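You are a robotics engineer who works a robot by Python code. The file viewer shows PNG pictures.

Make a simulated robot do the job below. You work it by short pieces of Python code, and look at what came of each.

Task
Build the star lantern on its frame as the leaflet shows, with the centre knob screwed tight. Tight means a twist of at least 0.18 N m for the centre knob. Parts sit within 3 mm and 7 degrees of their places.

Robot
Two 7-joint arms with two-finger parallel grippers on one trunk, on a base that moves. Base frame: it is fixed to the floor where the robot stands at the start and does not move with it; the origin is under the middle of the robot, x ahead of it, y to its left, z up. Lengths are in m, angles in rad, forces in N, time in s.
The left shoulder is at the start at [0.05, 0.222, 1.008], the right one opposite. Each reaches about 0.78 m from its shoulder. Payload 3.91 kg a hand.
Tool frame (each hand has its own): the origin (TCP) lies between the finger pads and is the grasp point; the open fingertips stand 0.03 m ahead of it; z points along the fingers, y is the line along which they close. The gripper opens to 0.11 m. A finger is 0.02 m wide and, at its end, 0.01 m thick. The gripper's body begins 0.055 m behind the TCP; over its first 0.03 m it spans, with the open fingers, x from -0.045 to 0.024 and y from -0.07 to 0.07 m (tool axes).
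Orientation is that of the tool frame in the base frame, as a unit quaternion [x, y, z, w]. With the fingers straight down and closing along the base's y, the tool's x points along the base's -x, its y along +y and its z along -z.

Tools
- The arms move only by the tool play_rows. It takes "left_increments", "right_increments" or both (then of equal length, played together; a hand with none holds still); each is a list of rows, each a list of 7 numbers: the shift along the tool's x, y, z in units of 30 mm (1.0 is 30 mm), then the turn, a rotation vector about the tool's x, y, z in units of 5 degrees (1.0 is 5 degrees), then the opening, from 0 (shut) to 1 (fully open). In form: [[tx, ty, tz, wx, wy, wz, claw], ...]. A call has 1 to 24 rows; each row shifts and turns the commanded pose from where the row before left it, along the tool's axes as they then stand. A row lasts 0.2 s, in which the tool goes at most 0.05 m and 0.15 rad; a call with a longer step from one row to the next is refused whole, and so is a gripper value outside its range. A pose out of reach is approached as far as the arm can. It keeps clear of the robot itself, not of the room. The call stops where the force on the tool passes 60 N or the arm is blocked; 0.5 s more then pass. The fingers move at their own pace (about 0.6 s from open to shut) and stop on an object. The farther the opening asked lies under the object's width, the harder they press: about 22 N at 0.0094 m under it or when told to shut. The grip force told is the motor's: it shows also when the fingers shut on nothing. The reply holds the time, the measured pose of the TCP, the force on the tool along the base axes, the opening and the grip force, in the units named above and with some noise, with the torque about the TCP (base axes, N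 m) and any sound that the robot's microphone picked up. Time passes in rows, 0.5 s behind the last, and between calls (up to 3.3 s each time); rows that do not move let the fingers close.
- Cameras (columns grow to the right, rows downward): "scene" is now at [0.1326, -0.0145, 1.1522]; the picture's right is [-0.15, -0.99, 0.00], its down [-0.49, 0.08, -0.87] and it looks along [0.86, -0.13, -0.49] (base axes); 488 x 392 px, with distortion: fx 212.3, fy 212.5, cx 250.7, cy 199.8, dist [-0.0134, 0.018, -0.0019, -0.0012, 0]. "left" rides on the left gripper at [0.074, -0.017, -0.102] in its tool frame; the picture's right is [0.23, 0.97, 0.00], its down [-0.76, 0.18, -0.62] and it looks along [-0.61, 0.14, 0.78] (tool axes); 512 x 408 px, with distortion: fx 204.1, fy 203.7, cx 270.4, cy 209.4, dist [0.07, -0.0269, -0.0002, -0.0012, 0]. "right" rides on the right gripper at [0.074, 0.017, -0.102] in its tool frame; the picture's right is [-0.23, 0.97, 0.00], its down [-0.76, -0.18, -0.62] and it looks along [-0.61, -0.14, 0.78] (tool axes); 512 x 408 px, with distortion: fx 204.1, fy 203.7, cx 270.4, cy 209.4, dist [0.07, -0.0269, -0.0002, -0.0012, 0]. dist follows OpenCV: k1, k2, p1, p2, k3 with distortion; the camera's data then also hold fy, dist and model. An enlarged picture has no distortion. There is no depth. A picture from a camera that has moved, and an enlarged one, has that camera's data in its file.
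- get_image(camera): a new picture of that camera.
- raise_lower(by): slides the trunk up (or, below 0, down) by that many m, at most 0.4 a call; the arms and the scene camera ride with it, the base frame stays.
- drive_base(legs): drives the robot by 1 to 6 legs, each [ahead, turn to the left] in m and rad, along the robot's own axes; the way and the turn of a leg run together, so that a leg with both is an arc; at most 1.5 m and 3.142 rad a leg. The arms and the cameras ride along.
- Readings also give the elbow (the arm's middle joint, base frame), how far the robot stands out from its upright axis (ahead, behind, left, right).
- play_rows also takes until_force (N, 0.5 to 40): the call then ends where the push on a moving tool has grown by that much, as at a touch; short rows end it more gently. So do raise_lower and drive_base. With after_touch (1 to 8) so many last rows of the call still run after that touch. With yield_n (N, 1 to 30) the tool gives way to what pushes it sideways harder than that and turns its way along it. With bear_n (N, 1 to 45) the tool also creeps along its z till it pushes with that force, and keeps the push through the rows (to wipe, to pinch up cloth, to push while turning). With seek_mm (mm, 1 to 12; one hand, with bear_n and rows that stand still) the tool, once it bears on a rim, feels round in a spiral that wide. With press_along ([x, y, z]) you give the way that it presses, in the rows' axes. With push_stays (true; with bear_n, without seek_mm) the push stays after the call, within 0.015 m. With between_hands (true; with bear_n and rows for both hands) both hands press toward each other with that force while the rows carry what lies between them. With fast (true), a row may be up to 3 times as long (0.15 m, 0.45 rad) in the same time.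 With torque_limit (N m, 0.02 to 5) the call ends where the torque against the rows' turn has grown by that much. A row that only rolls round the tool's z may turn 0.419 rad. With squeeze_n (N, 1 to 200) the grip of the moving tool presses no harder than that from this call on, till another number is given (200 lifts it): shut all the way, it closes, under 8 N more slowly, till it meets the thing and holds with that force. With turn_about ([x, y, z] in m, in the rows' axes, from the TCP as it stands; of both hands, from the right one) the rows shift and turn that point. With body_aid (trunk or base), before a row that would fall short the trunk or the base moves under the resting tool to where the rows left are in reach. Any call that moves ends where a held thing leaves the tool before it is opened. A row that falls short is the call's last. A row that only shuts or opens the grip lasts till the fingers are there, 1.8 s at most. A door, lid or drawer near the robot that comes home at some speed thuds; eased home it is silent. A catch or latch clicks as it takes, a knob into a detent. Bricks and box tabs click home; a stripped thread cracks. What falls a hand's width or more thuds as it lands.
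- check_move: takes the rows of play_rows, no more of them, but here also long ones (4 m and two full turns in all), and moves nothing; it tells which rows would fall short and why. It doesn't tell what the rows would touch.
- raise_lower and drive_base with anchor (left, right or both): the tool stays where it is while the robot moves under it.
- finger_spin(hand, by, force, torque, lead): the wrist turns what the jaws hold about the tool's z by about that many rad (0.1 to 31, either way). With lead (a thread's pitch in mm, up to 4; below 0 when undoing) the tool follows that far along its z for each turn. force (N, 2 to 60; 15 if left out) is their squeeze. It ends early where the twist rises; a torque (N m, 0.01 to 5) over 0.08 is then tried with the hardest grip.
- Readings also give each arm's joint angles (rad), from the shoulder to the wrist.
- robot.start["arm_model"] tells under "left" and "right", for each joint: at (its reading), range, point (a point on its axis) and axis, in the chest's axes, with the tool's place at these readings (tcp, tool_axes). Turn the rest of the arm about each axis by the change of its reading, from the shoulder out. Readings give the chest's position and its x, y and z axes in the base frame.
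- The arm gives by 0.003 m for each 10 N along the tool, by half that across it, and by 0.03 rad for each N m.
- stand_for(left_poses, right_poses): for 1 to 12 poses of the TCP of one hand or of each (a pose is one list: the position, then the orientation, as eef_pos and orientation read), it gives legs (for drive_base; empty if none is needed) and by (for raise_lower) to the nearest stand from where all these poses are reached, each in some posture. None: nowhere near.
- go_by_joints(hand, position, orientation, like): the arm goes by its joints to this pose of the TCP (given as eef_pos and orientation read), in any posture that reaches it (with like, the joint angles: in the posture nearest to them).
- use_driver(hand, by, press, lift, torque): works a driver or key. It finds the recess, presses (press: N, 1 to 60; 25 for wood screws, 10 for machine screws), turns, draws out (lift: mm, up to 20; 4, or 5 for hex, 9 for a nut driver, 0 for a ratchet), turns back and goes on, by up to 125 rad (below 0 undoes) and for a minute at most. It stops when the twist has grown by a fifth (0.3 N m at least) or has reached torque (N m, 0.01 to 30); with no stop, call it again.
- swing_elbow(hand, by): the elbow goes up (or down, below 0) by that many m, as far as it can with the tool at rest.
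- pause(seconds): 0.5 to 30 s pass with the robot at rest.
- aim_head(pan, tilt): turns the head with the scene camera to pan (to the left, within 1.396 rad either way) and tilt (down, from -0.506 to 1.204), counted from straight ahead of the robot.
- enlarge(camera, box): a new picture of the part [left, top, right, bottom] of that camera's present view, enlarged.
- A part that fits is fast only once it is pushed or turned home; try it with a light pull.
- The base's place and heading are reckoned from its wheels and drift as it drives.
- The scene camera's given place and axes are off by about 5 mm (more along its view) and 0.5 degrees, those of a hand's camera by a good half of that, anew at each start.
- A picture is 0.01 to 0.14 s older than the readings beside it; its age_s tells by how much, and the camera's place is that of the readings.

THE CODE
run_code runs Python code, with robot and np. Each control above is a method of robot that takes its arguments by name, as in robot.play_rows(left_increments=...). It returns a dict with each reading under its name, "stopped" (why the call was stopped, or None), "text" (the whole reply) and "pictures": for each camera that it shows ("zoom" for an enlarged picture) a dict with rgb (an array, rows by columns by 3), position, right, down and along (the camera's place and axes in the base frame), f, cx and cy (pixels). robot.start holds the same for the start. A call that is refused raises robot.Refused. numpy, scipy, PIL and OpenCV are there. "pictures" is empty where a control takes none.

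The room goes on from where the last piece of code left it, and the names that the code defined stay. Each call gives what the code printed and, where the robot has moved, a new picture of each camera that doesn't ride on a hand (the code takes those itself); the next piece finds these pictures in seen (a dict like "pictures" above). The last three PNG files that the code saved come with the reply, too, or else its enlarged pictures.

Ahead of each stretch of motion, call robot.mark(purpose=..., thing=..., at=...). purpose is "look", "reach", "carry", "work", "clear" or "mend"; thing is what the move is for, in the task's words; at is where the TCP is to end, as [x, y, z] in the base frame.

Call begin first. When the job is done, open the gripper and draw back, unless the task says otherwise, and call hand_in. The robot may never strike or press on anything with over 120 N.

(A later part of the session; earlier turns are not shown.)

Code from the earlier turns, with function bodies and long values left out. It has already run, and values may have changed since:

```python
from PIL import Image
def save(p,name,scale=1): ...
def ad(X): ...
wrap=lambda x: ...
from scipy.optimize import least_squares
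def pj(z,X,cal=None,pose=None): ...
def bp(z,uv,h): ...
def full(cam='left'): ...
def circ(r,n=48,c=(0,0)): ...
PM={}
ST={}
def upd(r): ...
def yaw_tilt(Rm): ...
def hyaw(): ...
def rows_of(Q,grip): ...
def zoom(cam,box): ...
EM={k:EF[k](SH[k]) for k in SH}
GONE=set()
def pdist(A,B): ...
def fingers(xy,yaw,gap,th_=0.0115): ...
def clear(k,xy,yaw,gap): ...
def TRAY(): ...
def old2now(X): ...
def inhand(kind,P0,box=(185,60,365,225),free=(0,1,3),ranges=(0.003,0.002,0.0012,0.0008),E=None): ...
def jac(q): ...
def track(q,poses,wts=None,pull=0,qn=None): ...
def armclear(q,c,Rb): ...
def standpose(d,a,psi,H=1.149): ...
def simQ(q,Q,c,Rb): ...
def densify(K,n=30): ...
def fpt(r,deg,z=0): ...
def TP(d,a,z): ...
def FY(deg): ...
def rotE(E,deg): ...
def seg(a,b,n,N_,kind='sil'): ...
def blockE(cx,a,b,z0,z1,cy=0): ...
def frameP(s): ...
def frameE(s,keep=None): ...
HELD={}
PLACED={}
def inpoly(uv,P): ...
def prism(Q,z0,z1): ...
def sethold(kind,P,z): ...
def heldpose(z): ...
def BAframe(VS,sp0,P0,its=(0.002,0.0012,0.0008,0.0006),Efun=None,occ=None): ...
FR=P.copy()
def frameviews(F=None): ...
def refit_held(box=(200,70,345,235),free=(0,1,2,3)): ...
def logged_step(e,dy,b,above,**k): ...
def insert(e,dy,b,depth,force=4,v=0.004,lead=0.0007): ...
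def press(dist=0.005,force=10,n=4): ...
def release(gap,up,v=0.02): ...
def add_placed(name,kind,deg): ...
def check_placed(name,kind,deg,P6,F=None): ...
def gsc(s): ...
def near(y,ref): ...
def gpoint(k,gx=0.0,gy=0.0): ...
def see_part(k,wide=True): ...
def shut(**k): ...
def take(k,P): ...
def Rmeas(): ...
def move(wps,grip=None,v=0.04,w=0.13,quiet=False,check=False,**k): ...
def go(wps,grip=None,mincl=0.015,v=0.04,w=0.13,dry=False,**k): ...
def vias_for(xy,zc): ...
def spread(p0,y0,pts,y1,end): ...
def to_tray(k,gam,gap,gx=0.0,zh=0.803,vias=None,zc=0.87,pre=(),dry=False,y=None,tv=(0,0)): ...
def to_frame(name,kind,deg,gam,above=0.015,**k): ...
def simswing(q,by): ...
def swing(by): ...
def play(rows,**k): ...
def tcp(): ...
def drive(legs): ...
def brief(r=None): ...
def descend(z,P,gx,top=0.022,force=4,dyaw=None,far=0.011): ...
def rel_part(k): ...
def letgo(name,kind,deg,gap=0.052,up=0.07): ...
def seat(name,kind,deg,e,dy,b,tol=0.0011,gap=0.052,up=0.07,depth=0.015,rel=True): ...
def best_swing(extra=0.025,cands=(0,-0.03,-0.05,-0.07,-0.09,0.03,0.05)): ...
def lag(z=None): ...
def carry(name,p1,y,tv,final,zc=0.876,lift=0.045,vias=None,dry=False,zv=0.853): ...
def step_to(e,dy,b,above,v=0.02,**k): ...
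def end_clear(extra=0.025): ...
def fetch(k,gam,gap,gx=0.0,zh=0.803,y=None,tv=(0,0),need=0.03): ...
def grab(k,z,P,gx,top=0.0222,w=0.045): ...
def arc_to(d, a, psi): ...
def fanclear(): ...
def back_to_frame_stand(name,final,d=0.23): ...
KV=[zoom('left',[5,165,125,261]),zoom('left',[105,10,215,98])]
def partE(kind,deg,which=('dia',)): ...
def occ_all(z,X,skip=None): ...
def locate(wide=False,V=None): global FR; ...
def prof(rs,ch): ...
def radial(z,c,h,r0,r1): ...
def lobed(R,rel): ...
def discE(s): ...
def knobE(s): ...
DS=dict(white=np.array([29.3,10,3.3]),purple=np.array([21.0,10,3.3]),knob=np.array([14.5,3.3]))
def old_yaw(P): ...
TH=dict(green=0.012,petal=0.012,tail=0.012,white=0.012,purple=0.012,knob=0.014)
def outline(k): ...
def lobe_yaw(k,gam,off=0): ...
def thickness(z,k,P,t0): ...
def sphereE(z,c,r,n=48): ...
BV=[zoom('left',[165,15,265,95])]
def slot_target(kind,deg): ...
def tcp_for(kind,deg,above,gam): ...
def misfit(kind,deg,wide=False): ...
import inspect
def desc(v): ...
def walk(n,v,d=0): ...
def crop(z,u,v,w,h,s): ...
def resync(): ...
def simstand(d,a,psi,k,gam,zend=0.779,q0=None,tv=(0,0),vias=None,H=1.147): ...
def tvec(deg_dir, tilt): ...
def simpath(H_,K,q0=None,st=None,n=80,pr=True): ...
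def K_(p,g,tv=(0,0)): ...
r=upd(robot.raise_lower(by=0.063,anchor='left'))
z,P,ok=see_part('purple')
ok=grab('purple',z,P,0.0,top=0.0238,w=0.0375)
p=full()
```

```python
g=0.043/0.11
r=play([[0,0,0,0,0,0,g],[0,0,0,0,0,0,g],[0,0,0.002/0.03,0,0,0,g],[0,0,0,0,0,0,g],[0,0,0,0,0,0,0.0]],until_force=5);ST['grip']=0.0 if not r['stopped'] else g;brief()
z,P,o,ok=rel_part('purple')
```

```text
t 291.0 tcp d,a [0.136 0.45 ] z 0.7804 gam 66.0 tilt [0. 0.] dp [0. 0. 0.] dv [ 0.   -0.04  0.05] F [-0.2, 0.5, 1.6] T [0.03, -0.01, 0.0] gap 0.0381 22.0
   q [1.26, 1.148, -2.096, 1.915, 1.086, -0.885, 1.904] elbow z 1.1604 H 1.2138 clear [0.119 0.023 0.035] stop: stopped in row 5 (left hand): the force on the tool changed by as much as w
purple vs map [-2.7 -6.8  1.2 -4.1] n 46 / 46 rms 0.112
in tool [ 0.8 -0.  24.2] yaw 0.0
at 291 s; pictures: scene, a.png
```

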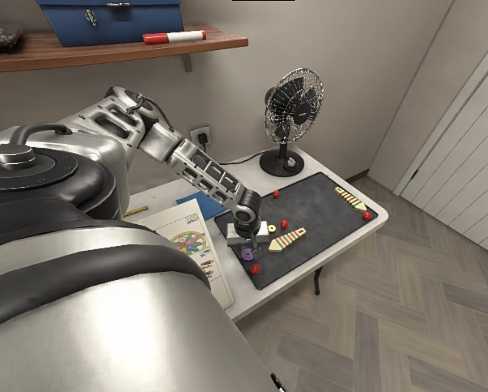

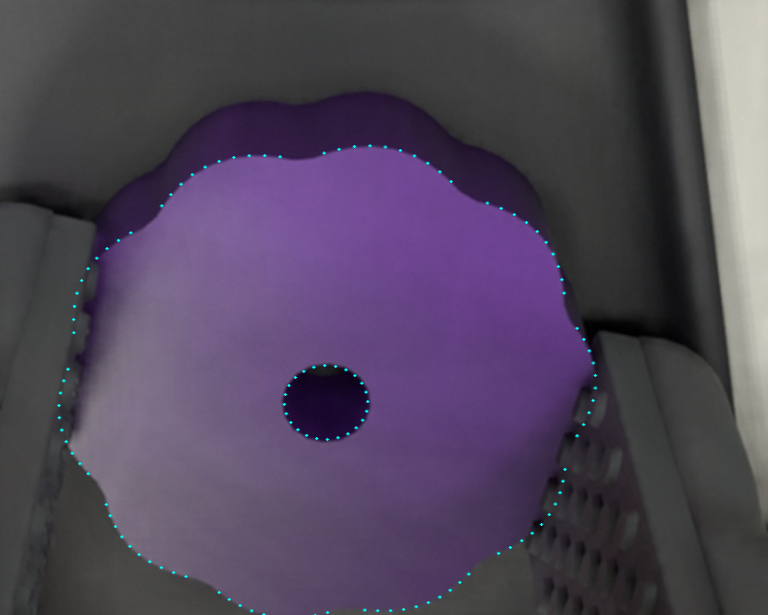

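```python
ST['grip']=0.0
take('purple',P);print(HELD['t'],TH)
to_frame('purple','purple',72,72,above=0.015,lift=0.055,dry=True)
for x in ST['Qd'][::3]: print(np.round(ad(x[:3])[::-1],3),round(x[2],3))
```

```text
in hand [ 0.85 -0.03 24.17] yaw -0.0 60 0.046
[ 0.0008 -0.      0.0242] {'green': 0.012, 'petal': 0.012, 'tail': 0.012, 'white': 0.0107, 'purple': 0.0107, 'knob': 0.014}
sim rows 20 w 0.13 cl [0.118 0.022 0.035] err 0.0000 q [ 1.62  2.33 -2.17  1.18  1.77 -1.04 -0.16] marg 0.22 step 0.05 elz 1.193 | every row is in reach
[0.136 0.45 ] 0.78
[0.136 0.45 ] 0.799
[0.137 0.45 ] 0.836
[0.165 0.441] 0.855
[0.2   0.432] 0.866
[0.237 0.427] 0.872
[0.272 0.435] 0.875
[0.3   0.457] 0.876
[0.326 0.485] 0.876
[0.35  0.514] 0.876
[0.373 0.543] 0.876
[0.395 0.574] 0.876
[0.413 0.607] 0.877
[0.424 0.642] 0.878
[0.429 0.679] 0.88
[0.431 0.717] 0.883
[0.431 0.754] 0.885
[0.431 0.792] 0.887
[0.431 0.829] 0.889
[0.434 0.866] 0.885
[0.437 0.889] 0.872
at 291 s; pictures: scene, b.png
```

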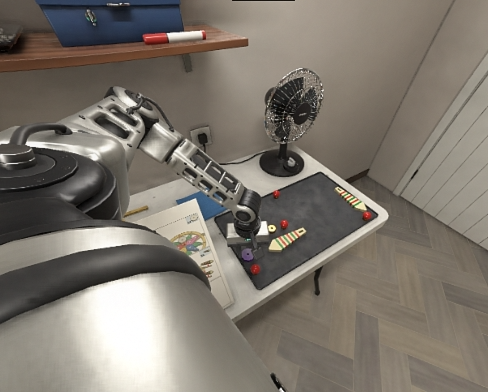

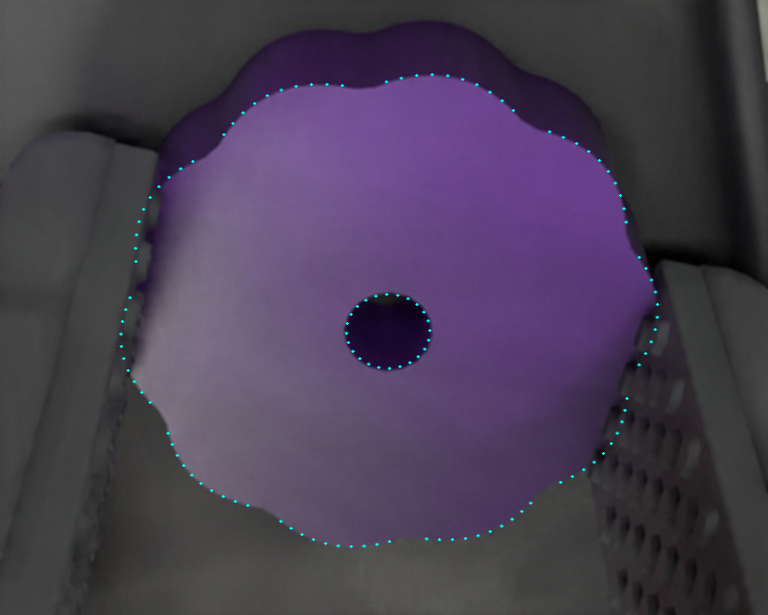

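```python
to_frame('purple','purple',72,72,above=0.012,lift=0.055)
e,dy,b=misfit('purple',72,wide=True);print(e*1000,np.degrees(dy),b,FR)
p=full(); save(p,'now.png',2)
```

```text
sim rows 20 w 0.13 cl [0.118 0.022 0.035] err 0.0000 q [ 1.62  2.33 -2.18  1.18  1.77 -1.03 -0.17] marg 0.22 step 0.05 elz 1.192 | every row is in reach
t 295.5 tcp d,a [0.437 0.893] z 0.8596 gam 72.0 tilt [-0.  -0.4] dp [2.4 0.8 2.2] dv [-0.13 -0.24 -0.18] F [0.5, 0.7, 0.2] T [0.0, 0.01, -0.01] gap 0.0381 21.8
   q [1.609, 2.337, -2.162, 1.194, 1.765, -1.037, -0.162] elbow z 1.1949 H 1.2117 clear [0.135 0.121 0.141] stop: 
   end error [1.  0.3 0.9]
held [ 0.2   0.04 25.41] chg [-0.65  0.07  1.24] n 58 rms 0.034
frame moved [-1.6  1.1 -1. ] yaw 0.14 tilt [-0.02  0.14] n 631 / 677 rms 0.171
to go (part axes, mm) [ -1.23  -2.13 -13.22] yaw 0.20 part tilt [-0.1  -0.13]
[ -2.3511   0.7261 -13.2199] 0.1956701210560749 [ 1.5071 -0.0295  0.8227] [ 1.5047 -0.0288  0.7505 -2.5987]
at 295 s; pictures: scene, now.png
```

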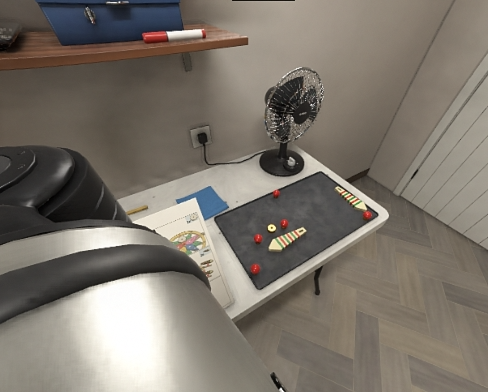

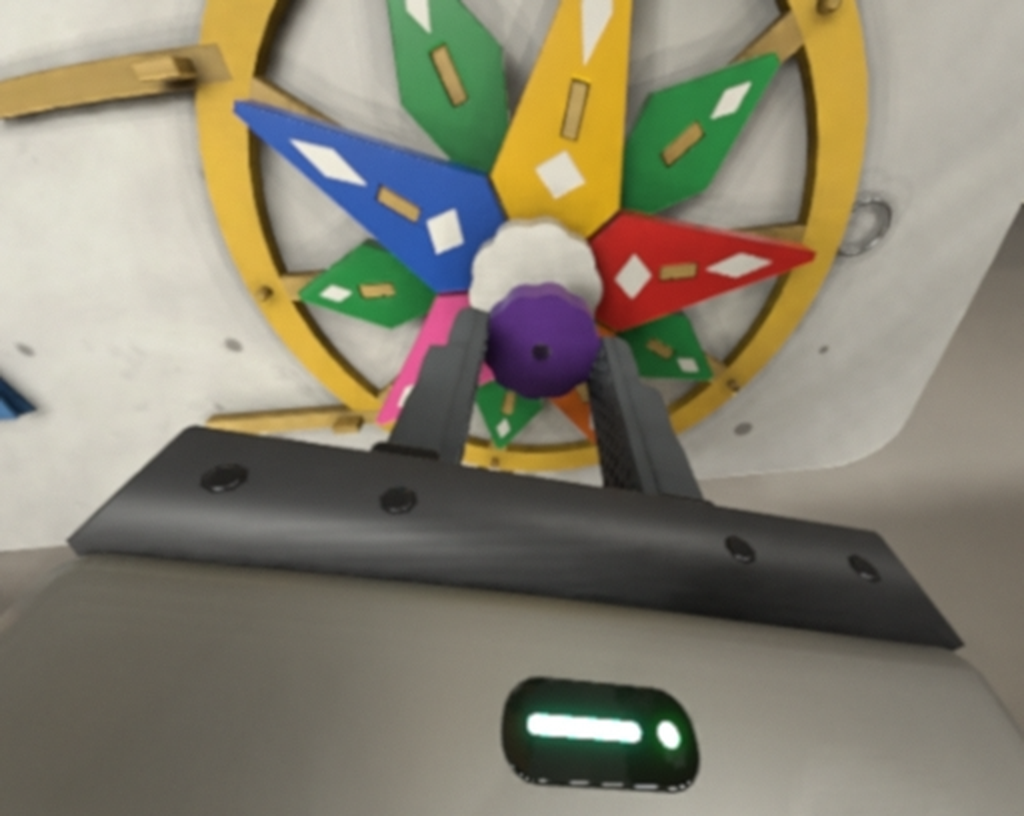

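```python
step_to(e,dy,b,0.003)
e,dy,b=misfit('purple',72);print(e*1000,np.degrees(dy))
if np.hypot(*e[:2])<0.0009:
    r=insert(e,dy,b,0.027,force=5)
    e,dy,b=misfit('purple',72);print(e*1000,np.degrees(dy))
z=zoom('left',(235,140,315,215)); save(z,'h1.png',2)
```

```text
t 296.2 tcp d,a [0.436 0.888] z 0.8489 gam 72.1 tilt [-0.1 -0.5] dp [-0.6 -1.9  0.6] dv [-0.18 -0.3   0.15] F [-0.8, -0.8, -0.8] T [-0.04, -0.01, 0.05] gap 0.0381 21.5
   q [1.63, 2.332, -2.194, 1.192, 1.756, -1.018, -0.141] elbow z 1.1859 H 1.2116 clear [0.131 0.115 0.137] stop: 
held [ 0.24  0.05 25.36] chg [ 0.04  0.01 -0.06] n 60 rms 0.043
frame moved [ 0.4 -2.3 -0. ] yaw -0.06 tilt [-0.08 -0.01] n 617 / 653 rms 0.167
to go (part axes, mm) [-0.34  1.43 -3.71] yaw -0.25 part tilt [-0.18 -0.33]
[ 1.3187  0.6575 -3.7123] -0.25284051176622785
at 296 s; pictures: scene, h1.png
```

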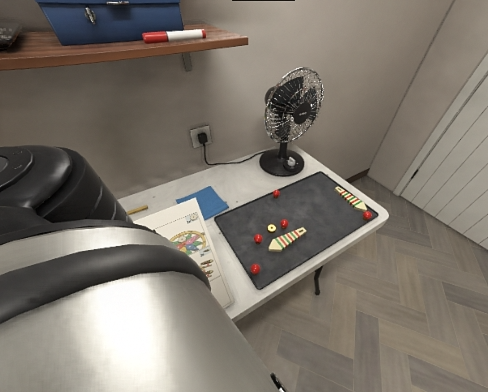

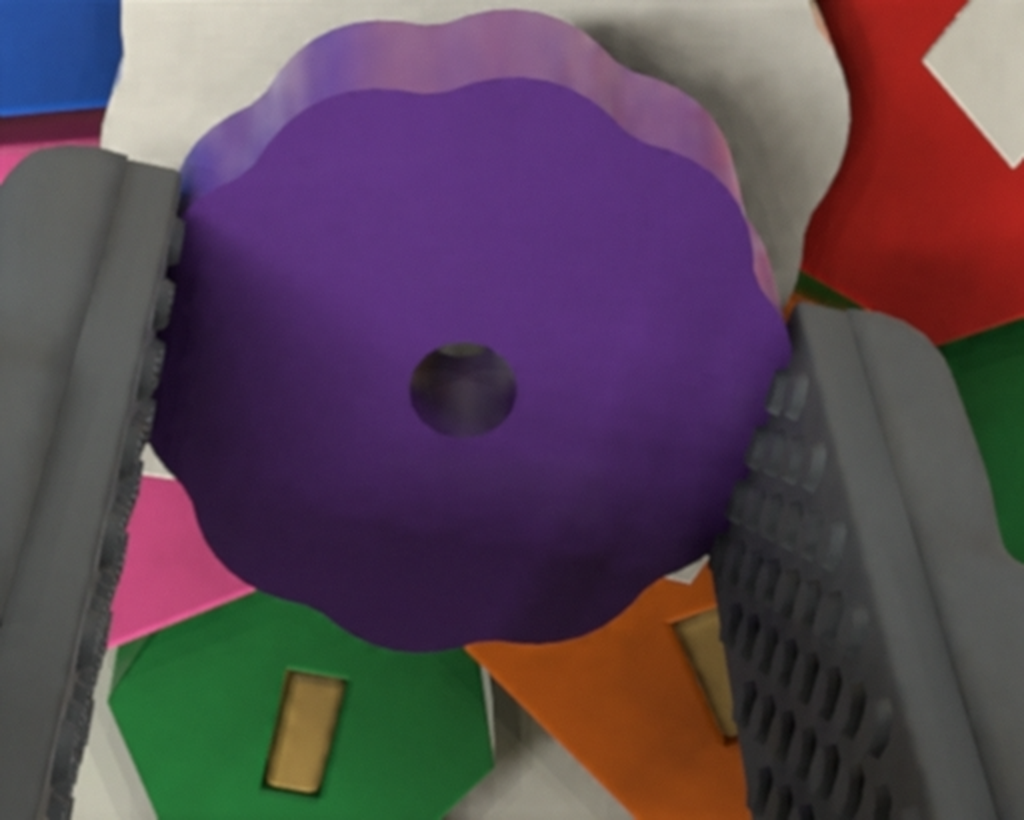

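```python
r=insert(e,dy,b,0.028,force=12,v=0.004)
e,dy,b=misfit('purple',72);print(e*1000,np.degrees(dy))
z=zoom('left',(235,140,315,215)); save(z,'h1.png',2)
```

```text
t 298.2 tcp d,a [0.434 0.891] z 0.8334 gam 72.0 tilt [-0.1 -0.5] dp [-1.1  0.5  0. ] dv [-0.16 -0.25  0.38] F [0.1, 0.1, 0.1] T [0.02, 0.01, 0.01] gap 0.0381 21.9
   q [1.689, 2.321, -2.251, 1.147, 1.751, -0.995, -0.162] elbow z 1.1765 H 1.2115 clear [0.119 0.105 0.135] stop: stopped in row 8 (left hand): the force on the tool changed by as much as w
held [-0.04  0.05 25.56] chg [-0.27  0.    0.21] n 58 rms 0.056
frame moved [ 0.9  2.7 -0.1] yaw 0.11 tilt [-0.05  0.13] n 573 / 589 rms 0.161
to go (part axes, mm) [-0.5  -0.29 13.72] yaw -0.08 part tilt [-0.13 -0.19]
[-0.3999  0.4189 13.724 ] -0.08069061778196017
at 298 s; pictures: scene, h1.png
```

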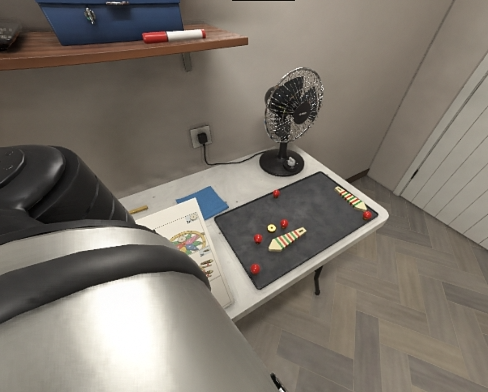

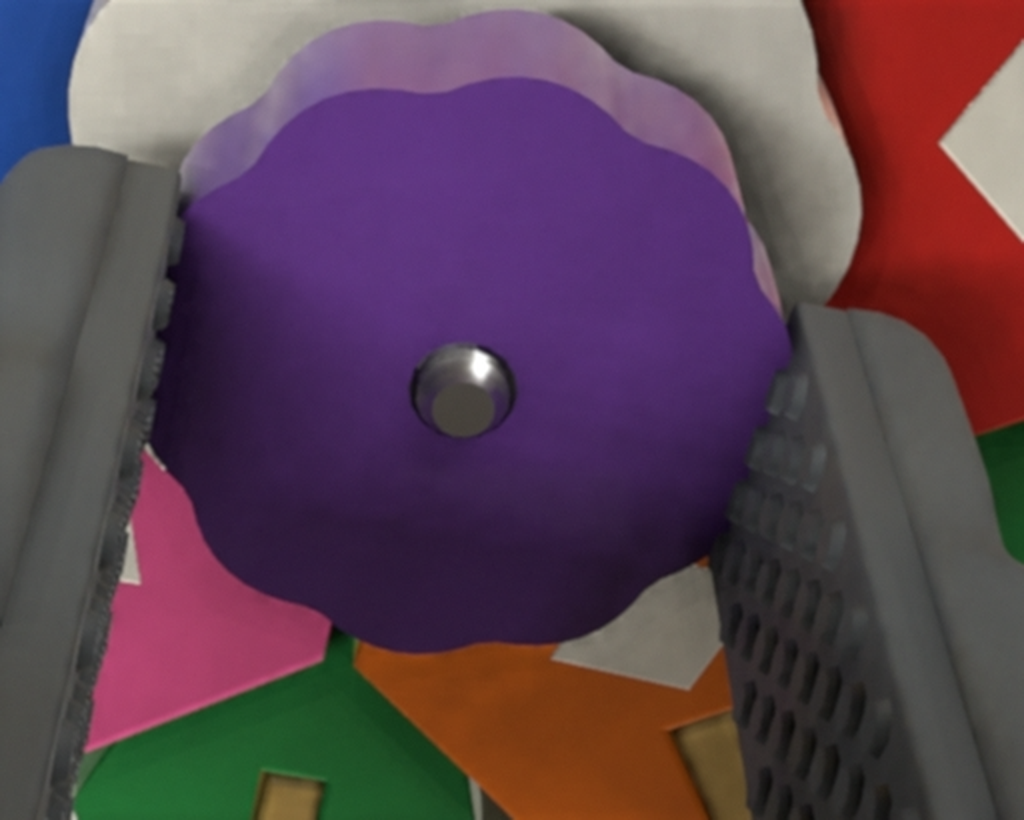

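```python
p,Rt=tcp();y,tv=yaw_tilt(Rt)
n=4;p2=p+np.r_[e[:2]*0.5,-0.014]
Q=np.array([np.r_[p+(p2-p)*t,hyaw(),tv] for t in np.linspace(0,1,n+1)])
r=play(rows_of(Q,ST['grip']),until_force=10);brief()
e,dy,b=misfit('purple',72);print(e*1000,np.degrees(dy))
z=zoom('left',(235,140,315,215)); save(z,'h1.png',2)
```

```text
t 299.3 tcp d,a [0.434 0.89 ] z 0.8225 gam 71.9 tilt [-0.  -0.6] dp [-1.3  0.7  3.1] dv [-0.04 -0.29  0.33] F [0.9, 0.1, 6.8] T [0.06, 0.0, -0.02] gap 0.0381 22.5
   q [1.73, 2.311, -2.29, 1.117, 1.744, -0.983, -0.169] elbow z 1.1686 H 1.2104 clear [0.11  0.097 0.133] stop: 
held [ 0.04  0.04 25.45] chg [ 0.08 -0.01 -0.12] n 52 rms 0.114
frame moved [-1.6  0.3  0.4] yaw 0.01 tilt [-0.1  0. ] n 537 / 544 rms 0.153
to go (part axes, mm) [-1.12 -0.23 24.13] yaw -0.42 part tilt [-0.18 -0.36]
[-0.49    1.0294 24.1316] -0.4185455691715288
at 299 s; pictures: scene, h1.png
```

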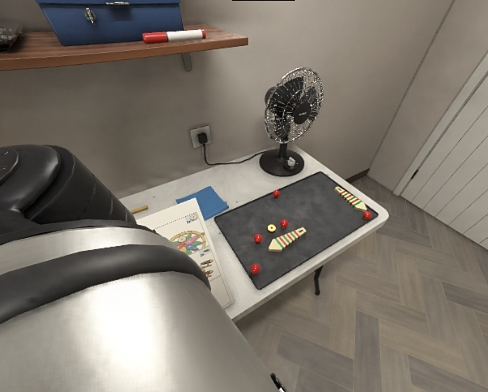

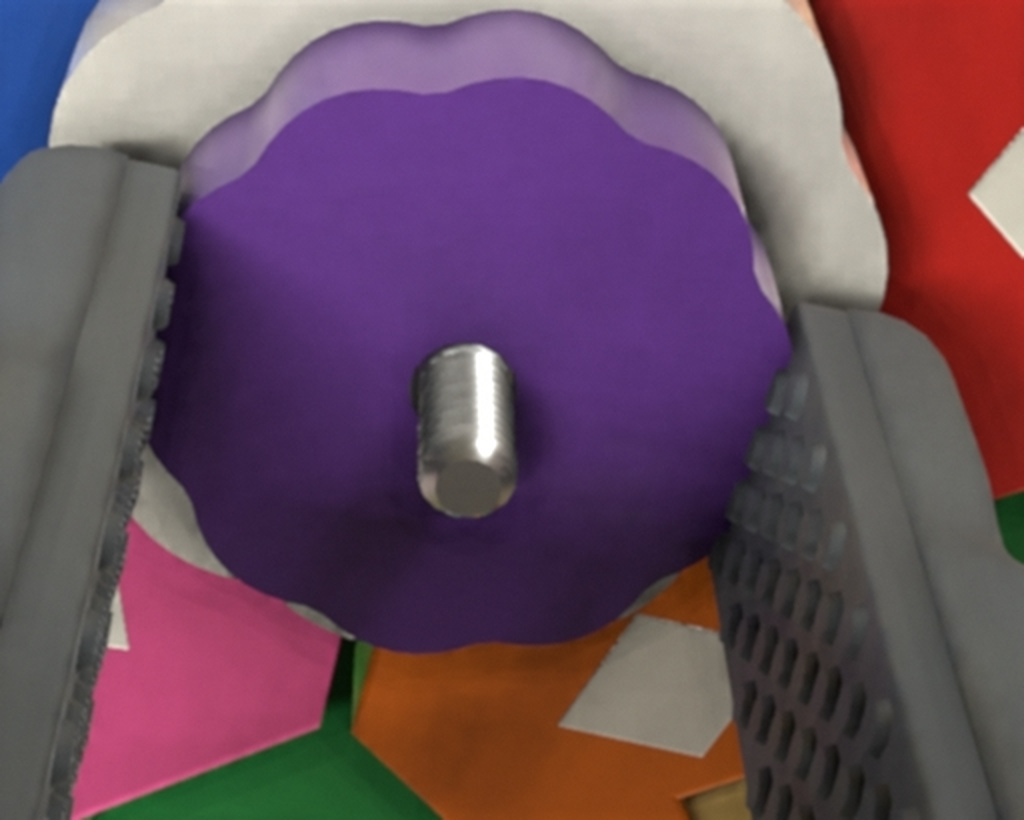

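```python
p0=tcp()[0]
robot.mark(purpose='clear',thing='purple disc',at=[float(x) for x in p0+[0,0,0.04]])
release(0.048,0.042,v=0.025)
PLACED['purple']=prism(circ(0.021,c=FR[:2]),FR[2]+0.047,FR[2]+0.036)
GONE.add('purple')
p=full(); save(p,'now.png',2)
z=zoom('left',(225,100,320,190)); save(z,'h1.png',2)
im=Image.new('RGB',(1024,820))
print(len(KV),len(BV))
for i,v in enumerate(KV[:2]+BV[:2]): im.paste(Image.fromarray(v['rgb'].astype('uint8')),((i%2)*512,(i//2)*410))
im.save('a.png')
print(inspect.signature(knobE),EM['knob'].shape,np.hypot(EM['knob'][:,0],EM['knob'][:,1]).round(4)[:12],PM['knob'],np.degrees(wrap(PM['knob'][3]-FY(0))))
```

```text
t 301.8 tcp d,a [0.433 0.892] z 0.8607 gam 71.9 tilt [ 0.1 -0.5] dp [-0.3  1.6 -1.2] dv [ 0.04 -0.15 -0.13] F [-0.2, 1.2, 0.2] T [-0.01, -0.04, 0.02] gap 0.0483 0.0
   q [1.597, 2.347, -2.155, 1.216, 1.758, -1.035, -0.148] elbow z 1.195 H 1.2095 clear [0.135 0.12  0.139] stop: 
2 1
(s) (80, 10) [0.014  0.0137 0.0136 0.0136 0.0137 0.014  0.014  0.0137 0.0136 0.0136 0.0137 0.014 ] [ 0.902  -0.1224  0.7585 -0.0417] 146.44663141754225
at 302 s; pictures: scene, now.png, h1.png, a.png
```

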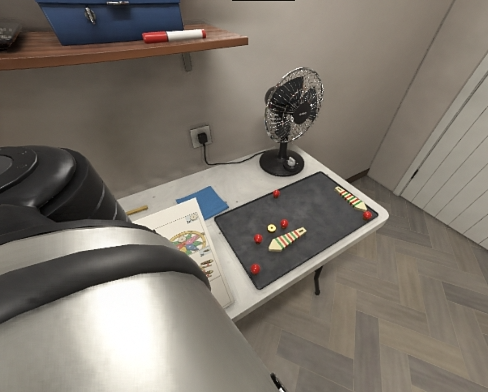

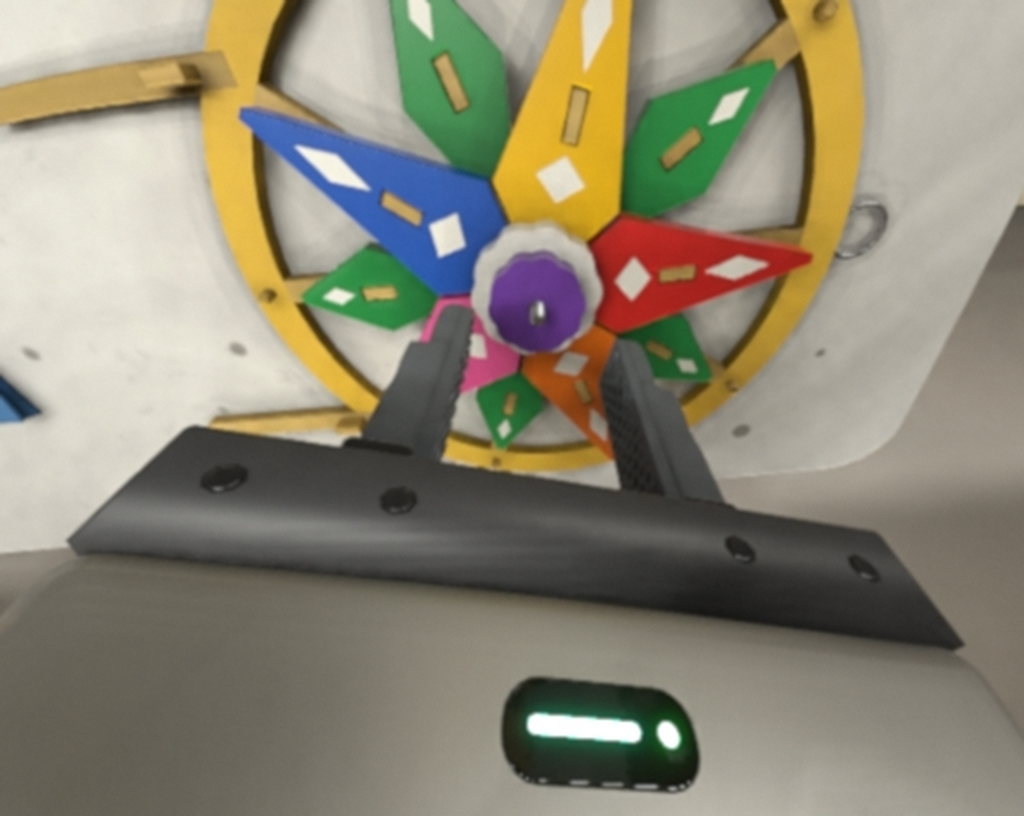

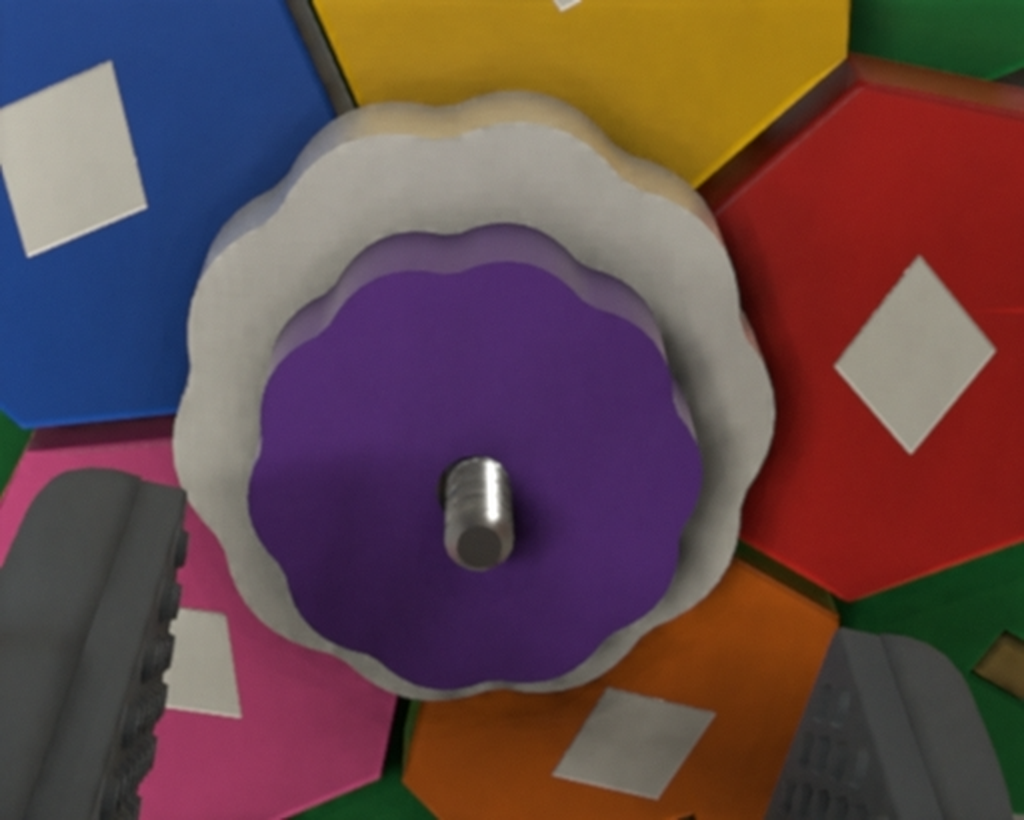

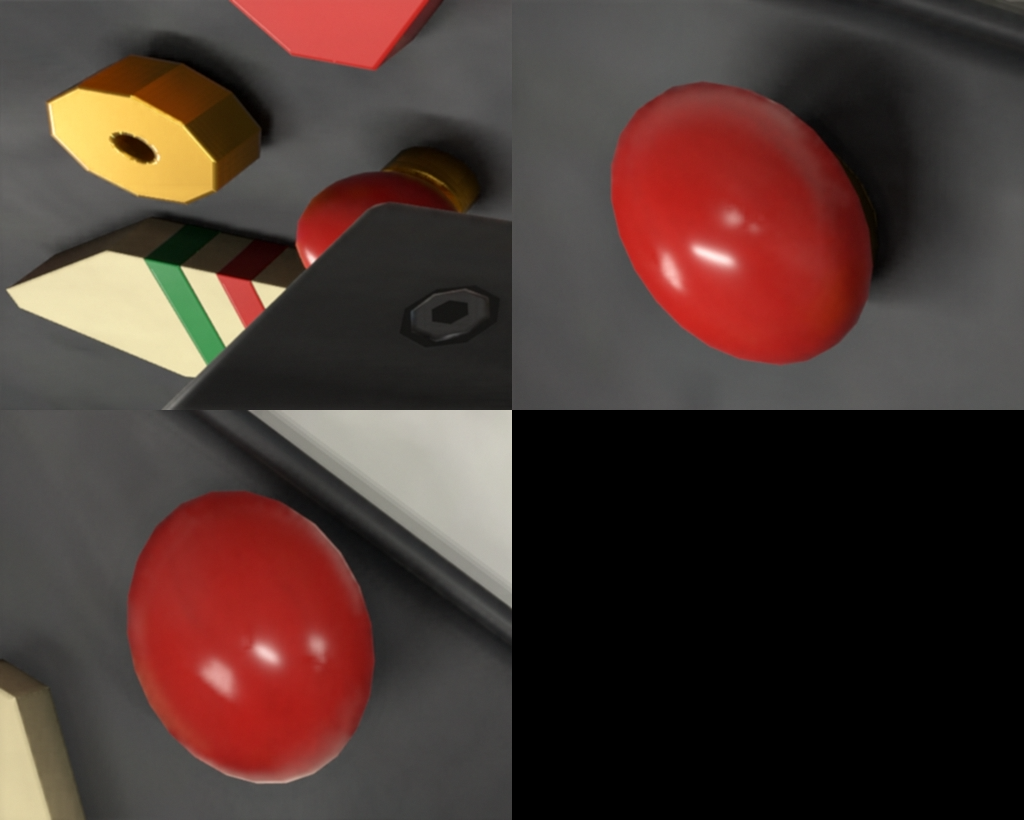

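```python
for g in(2,38,74,110,146):
    y=lobe_yaw('knob',g)
    print(g,round(np.degrees(y-FY(0)),1),[clear('knob',PM['knob'][:2],y,gp) for gp in(0.036,0.04)])
for g in(2,38,110,146):
    PM['knob'][3]=lobe_yaw('knob',g)
    try: to_tray('knob',g,0.04,dry=True);end_clear()
    except Exception as ex: print(g,'ex',ex)
```

```text
2 2.4 [{'knob': 3.6, 't1': 9.0}, {'knob': 5.6, 't1': 7.0}]
38 38.4 [{'knob': 3.5, 't1': 10.8, 'b5': 9.5}, {'knob': 5.5, 't1': 9.3, 'b5': 9.0}]
74 74.4 [{'knob': 3.5, 'b5': 4.4}, {'knob': 5.5, 'b5': 2.4}]
110 110.4 [{'knob': 3.6, 'b5': 4.6}, {'knob': 5.6, 'b5': 3.2}]
146 146.4 [{'t1': 8.8, 'knob': 3.6}, {'t1': 7.1, 'knob': 5.6}]
sim rows 20 w 0.13 cl [0.121 0.098 0.083] err 0.0000 q [ 1.41  0.94 -2.09  1.53  1.48 -0.92  0.46] marg 0.22 step 0.04 elz 1.169 | every row is in reach
   with descent [0.108 0.088 0.083] err 0.0000 q4 1.46
sim rows 20 w 0.13 cl [0.12  0.097 0.078] err 0.0000 q [ 1.4   0.94 -2.08  1.53  1.48 -0.92  1.09] marg 0.22 step 0.04 elz 1.168 | every row is in reach
   with descent [0.108 0.087 0.078] err 0.0000 q4 1.46
sim rows 20 w 0.13 cl [0.118 0.096 0.095] err 0.0000 q [ 1.39  0.95 -2.06  1.53  1.47 -0.93  2.34] marg 0.22 step 0.06 elz 1.166 | every row is in reach
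   with descent [0.106 0.085 0.095] err 0.0000 q4 1.46
sim rows 20 w 0.13 cl [0.117 0.095 0.1  ] err 0.0000 q [ 1.38  0.95 -2.04  1.53  1.46 -0.94  2.97] marg 0.03 step 0.07 elz 1.165 | every row is in reach
   with descent [0.105 0.084 0.1  ] err 0.0000 q4 1.46
at 302 s; pictures: scene
```

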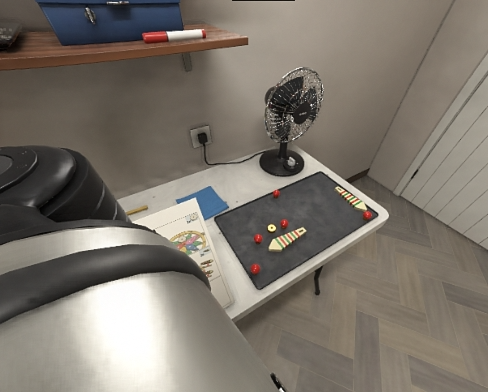

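```python
PM['knob'][3]=lobe_yaw('knob',38)
to_tray('knob',38,0.038,zh=0.812)
z,P,ok=see_part('knob');print(P,ok,ad(P[:3])[::-1])
print(clear('knob',P[:2],P[3],0.038))
p=full(); save(p,'now.png',2)
```

```text
sim rows 19 w 0.13 cl [0.124 0.1   0.078] err 0.0000 q [ 1.42  0.96 -2.08  1.55  1.48 -0.94  1.09] marg 0.22 step 0.04 elz 1.172 | every row is in reach
t 306.1 tcp d,a [0.171 0.34 ] z 0.8089 gam 38.5 tilt [-0.1 -0.2] dp [-0.2  1.7 -3.1] dv [-0.12 -0.22  0.28] F [-0.3, -0.2, 0.6] T [0.01, -0.02, -0.03] gap 0.0379 0.1
   q [1.431, 0.951, -2.096, 1.548, 1.484, -0.935, 1.096] elbow z 1.1735 H 1.2075 clear [0.122 0.1   0.144] stop: 
   end error [-0.1  0.7 -1.2]
knob vs map [ -1.2   5.5   3.5 179.3] n 15 / 22 rms 0.265
[ 0.9008 -0.1169  0.762  -1.7474] False [0.167 0.341]
{'knob': 2.4, 't1': 7.4, 'b5': 8.5}
at 306 s; pictures: scene, a.png, now.png
```

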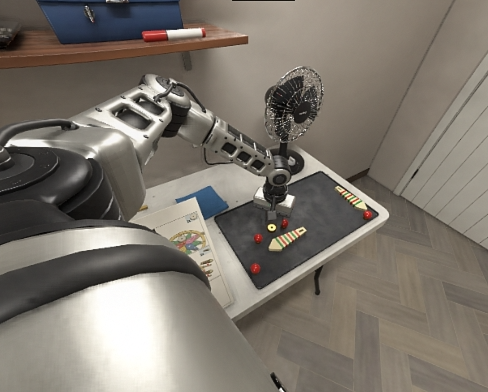

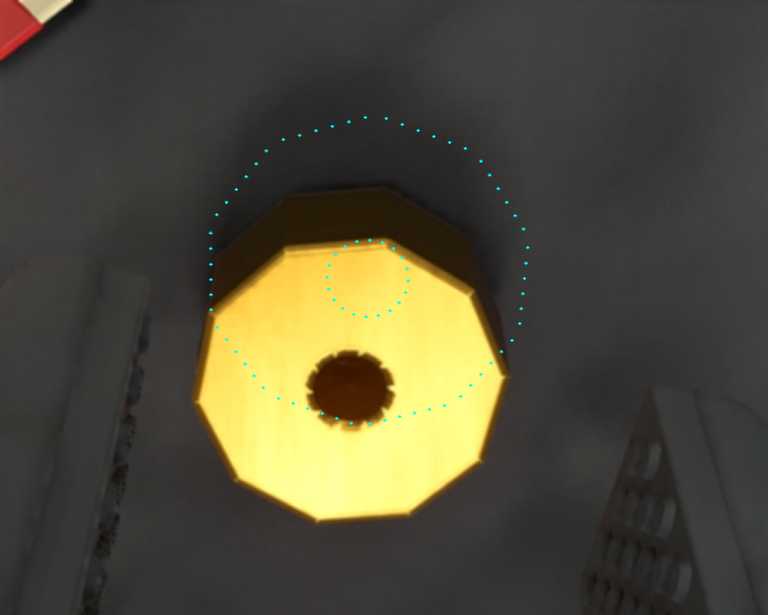

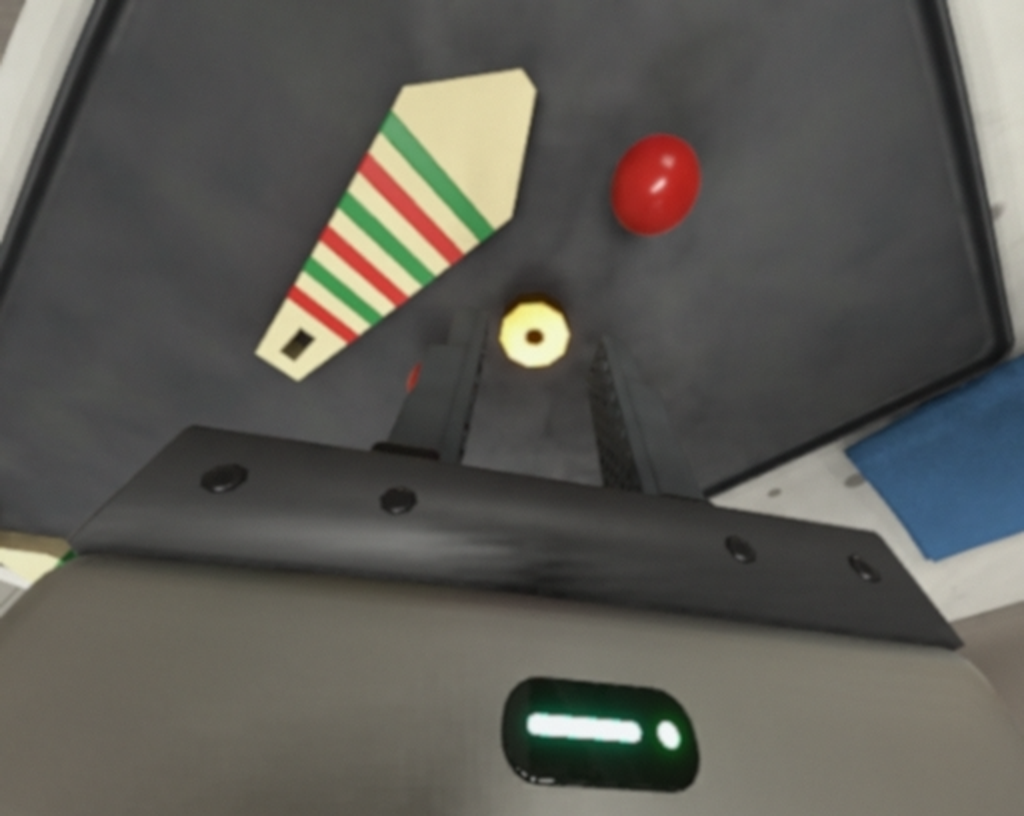

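```python
top=np.array([(285,246),(389,238),(474,292),(510,376),(483,463),(410,516),(316,522),(234,480),(194,402),(208,314)])/1.5
bot=np.array([(288,196),(386,187),(466,233)])/1.5
def kv(x,zf=0.7446):
    an=x[2]-np.arange(10)*np.pi/5
    T_=np.c_[x[0]+x[3]*np.cos(an),x[1]+x[3]*np.sin(an),np.full(10,zf+x[4])];B_=T_[:3].copy();B_[:,2]=zf
    return T_,B_
def pp(X): 
    o=pj(z,X);return o[0] if isinstance(o,tuple) else o
c0=bp(z,top.mean(0),0.758);v0=bp(z,top[0],0.758);print(c0,v0)
c0=np.ravel(c0);v0=np.ravel(v0)
for zf in(0.7436,0.7446,0.7456):
    sol=least_squares(lambda x:np.r_[(pp(kv(x,zf)[0])-top).ravel(),(pp(kv(x,zf)[1])-bot).ravel()],[c0[0],c0[1],np.arctan2(*(v0-c0)[1::-1]),0.0143,0.013],x_scale=[1e-3,1e-3,.01,1e-3,1e-3])
    print(zf,sol.x*[1,1,57.3,1000,1000],np.sqrt((sol.fun**2).mean()),ad(np.r_[sol.x[:2],0])[::-1])
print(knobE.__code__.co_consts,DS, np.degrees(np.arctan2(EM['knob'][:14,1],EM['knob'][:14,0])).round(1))
```

```text
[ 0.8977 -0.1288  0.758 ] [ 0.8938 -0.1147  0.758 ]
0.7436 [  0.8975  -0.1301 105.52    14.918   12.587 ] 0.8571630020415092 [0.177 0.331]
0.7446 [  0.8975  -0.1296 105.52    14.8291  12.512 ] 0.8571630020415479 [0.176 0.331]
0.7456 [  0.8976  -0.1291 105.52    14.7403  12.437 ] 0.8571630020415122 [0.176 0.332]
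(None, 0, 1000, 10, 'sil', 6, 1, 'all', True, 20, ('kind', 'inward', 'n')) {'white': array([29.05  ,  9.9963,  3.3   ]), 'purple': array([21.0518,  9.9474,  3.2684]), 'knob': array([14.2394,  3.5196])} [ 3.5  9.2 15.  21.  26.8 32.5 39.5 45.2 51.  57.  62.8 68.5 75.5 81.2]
at 306 s; pictures: none, as the robot has not moved
```

```python
PM['knob'][:]=[0.8975,-0.1296,0.7571,np.radians(105.52)]
TH['knob']=0.0125
PM['knob'][3]=lobe_yaw('knob',38);print(np.degrees(PM['knob'][3]-FY(0)))
DS['knob']=np.array([14.7,3.6]);EM['knob']=knobE(DS['knob'])
z,P,ok=see_part('knob',wide=False);print(P,ok,ad(P[:3])[::-1])
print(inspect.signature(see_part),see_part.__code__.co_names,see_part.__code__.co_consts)
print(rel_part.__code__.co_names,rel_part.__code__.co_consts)
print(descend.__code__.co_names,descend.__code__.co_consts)
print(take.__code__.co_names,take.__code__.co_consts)
```

```text
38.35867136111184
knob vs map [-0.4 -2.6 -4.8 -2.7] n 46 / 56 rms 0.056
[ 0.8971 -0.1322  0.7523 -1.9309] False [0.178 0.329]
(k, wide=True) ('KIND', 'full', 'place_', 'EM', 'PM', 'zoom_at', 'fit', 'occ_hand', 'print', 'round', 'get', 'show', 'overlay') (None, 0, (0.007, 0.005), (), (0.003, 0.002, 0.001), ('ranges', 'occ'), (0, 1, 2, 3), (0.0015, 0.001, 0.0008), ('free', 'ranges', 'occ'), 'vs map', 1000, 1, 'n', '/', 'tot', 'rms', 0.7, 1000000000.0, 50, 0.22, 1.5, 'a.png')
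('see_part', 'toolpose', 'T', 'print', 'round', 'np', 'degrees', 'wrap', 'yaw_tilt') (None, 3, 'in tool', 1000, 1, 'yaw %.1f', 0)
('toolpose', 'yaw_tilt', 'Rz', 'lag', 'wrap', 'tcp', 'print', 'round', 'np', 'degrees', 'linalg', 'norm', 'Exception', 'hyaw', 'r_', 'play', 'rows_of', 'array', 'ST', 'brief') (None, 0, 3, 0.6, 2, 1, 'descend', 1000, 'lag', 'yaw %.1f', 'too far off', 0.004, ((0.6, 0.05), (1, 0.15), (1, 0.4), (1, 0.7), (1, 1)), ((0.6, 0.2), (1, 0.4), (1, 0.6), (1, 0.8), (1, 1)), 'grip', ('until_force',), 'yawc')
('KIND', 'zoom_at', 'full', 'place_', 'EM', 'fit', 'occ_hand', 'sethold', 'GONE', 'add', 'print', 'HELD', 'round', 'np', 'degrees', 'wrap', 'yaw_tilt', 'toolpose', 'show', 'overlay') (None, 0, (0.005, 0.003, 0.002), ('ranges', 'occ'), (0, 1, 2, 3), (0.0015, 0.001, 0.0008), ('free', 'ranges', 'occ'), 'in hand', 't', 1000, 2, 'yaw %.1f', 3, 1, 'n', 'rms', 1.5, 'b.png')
at 306 s; pictures: a.png
```

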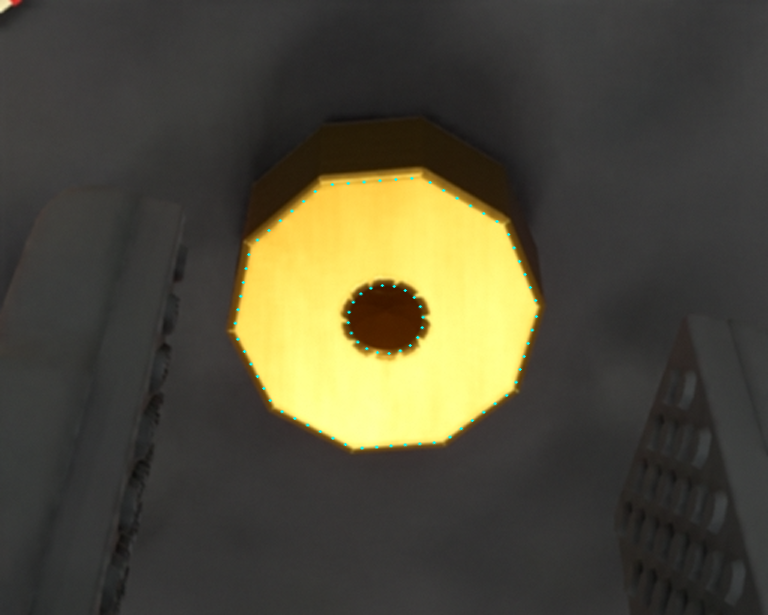

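```python
DS['knob']=np.array([14.24,3.55]);EM['knob']=knobE(DS['knob'])
z,P,ok=see_part('knob',wide=False);print(P,ok,ad(P[:3])[::-1])
PM['knob'][:]=P
print(clear('knob',P[:2],P[3],0.038))
if abs(P[2]-0.7571)<0.002:
    r=descend(z,P,0.0,top=0.0205,far=0.014)
    z,P,o,ok=rel_part('knob')
```

```text
knob vs map [-0.   0.   0.2 -2.4] n 46 / 56 rms 0.052
[ 0.8975 -0.1296  0.7573 -1.9307] False [0.176 0.331]
{'knob': 4.6, 't1': 14.4, 'b5': 0.8}
descend [ -3.7  -7.4 -32.2] lag [-0.9 -0.1 -1.9] yaw -0.3
t 308.0 tcp d,a [0.176 0.33 ] z 0.7785 gam 38.2 tilt [ 0.  -0.3] dp [-1.6 -0.9 -0.1] dv [ 0.05 -0.22 -0.13] F [-0.8, -0.6, 0.7] T [-0.02, -0.01, 0.0] gap 0.0379 0.1
   q [1.344, 0.888, -2.079, 1.422, 1.506, -0.88, 1.037] elbow z 1.1551 H 1.2076 clear [0.105 0.089 0.149] stop: 
knob vs map [-0.1  0.1 -0.1 -0.1] n 41 / 50 rms 0.061
in tool [ 1.3  0.7 20.1] yaw 0.2
at 308 s; pictures: scene, a.png
```

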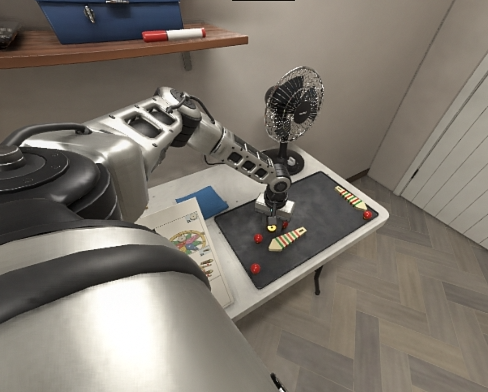

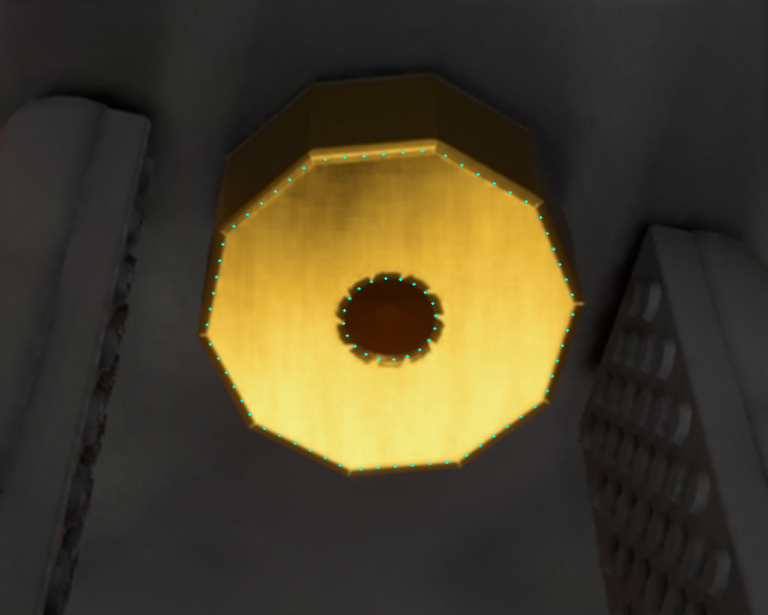

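```python
g=ST['grip']
play([[o[0]/0.03,o[1]/0.03,0,0,0,0,g],[0,0,0,0,0,0,g],[0,0,0,0,0,0,0.0]]);ST['grip']=0.0;brief()
take('knob',P);print(HELD['t'],ST['left_finger_gap'])
p=full(); save(p,'now.png',2)
```

```text
t 308.8 tcp d,a [0.177 0.333] z 0.7773 gam 38.2 tilt [ 0.  -0.3] dp [ 0.5 -1.  -1.2] dv [ 0.05 -0.19 -0.11] F [0.4, 0.3, 0.2] T [0.01, -0.01, -0.03] gap 0.0277 22.0
   q [1.342, 0.892, -2.08, 1.424, 1.503, -0.876, 1.037] elbow z 1.155 H 1.2076 clear [0.105 0.088 0.148] stop: 
in hand [ 1.24  0.37 17.62] yaw 1.2 32 0.082
[0.0012 0.0004 0.0176] 0.0277
at 309 s; pictures: scene, b.png, now.png
```

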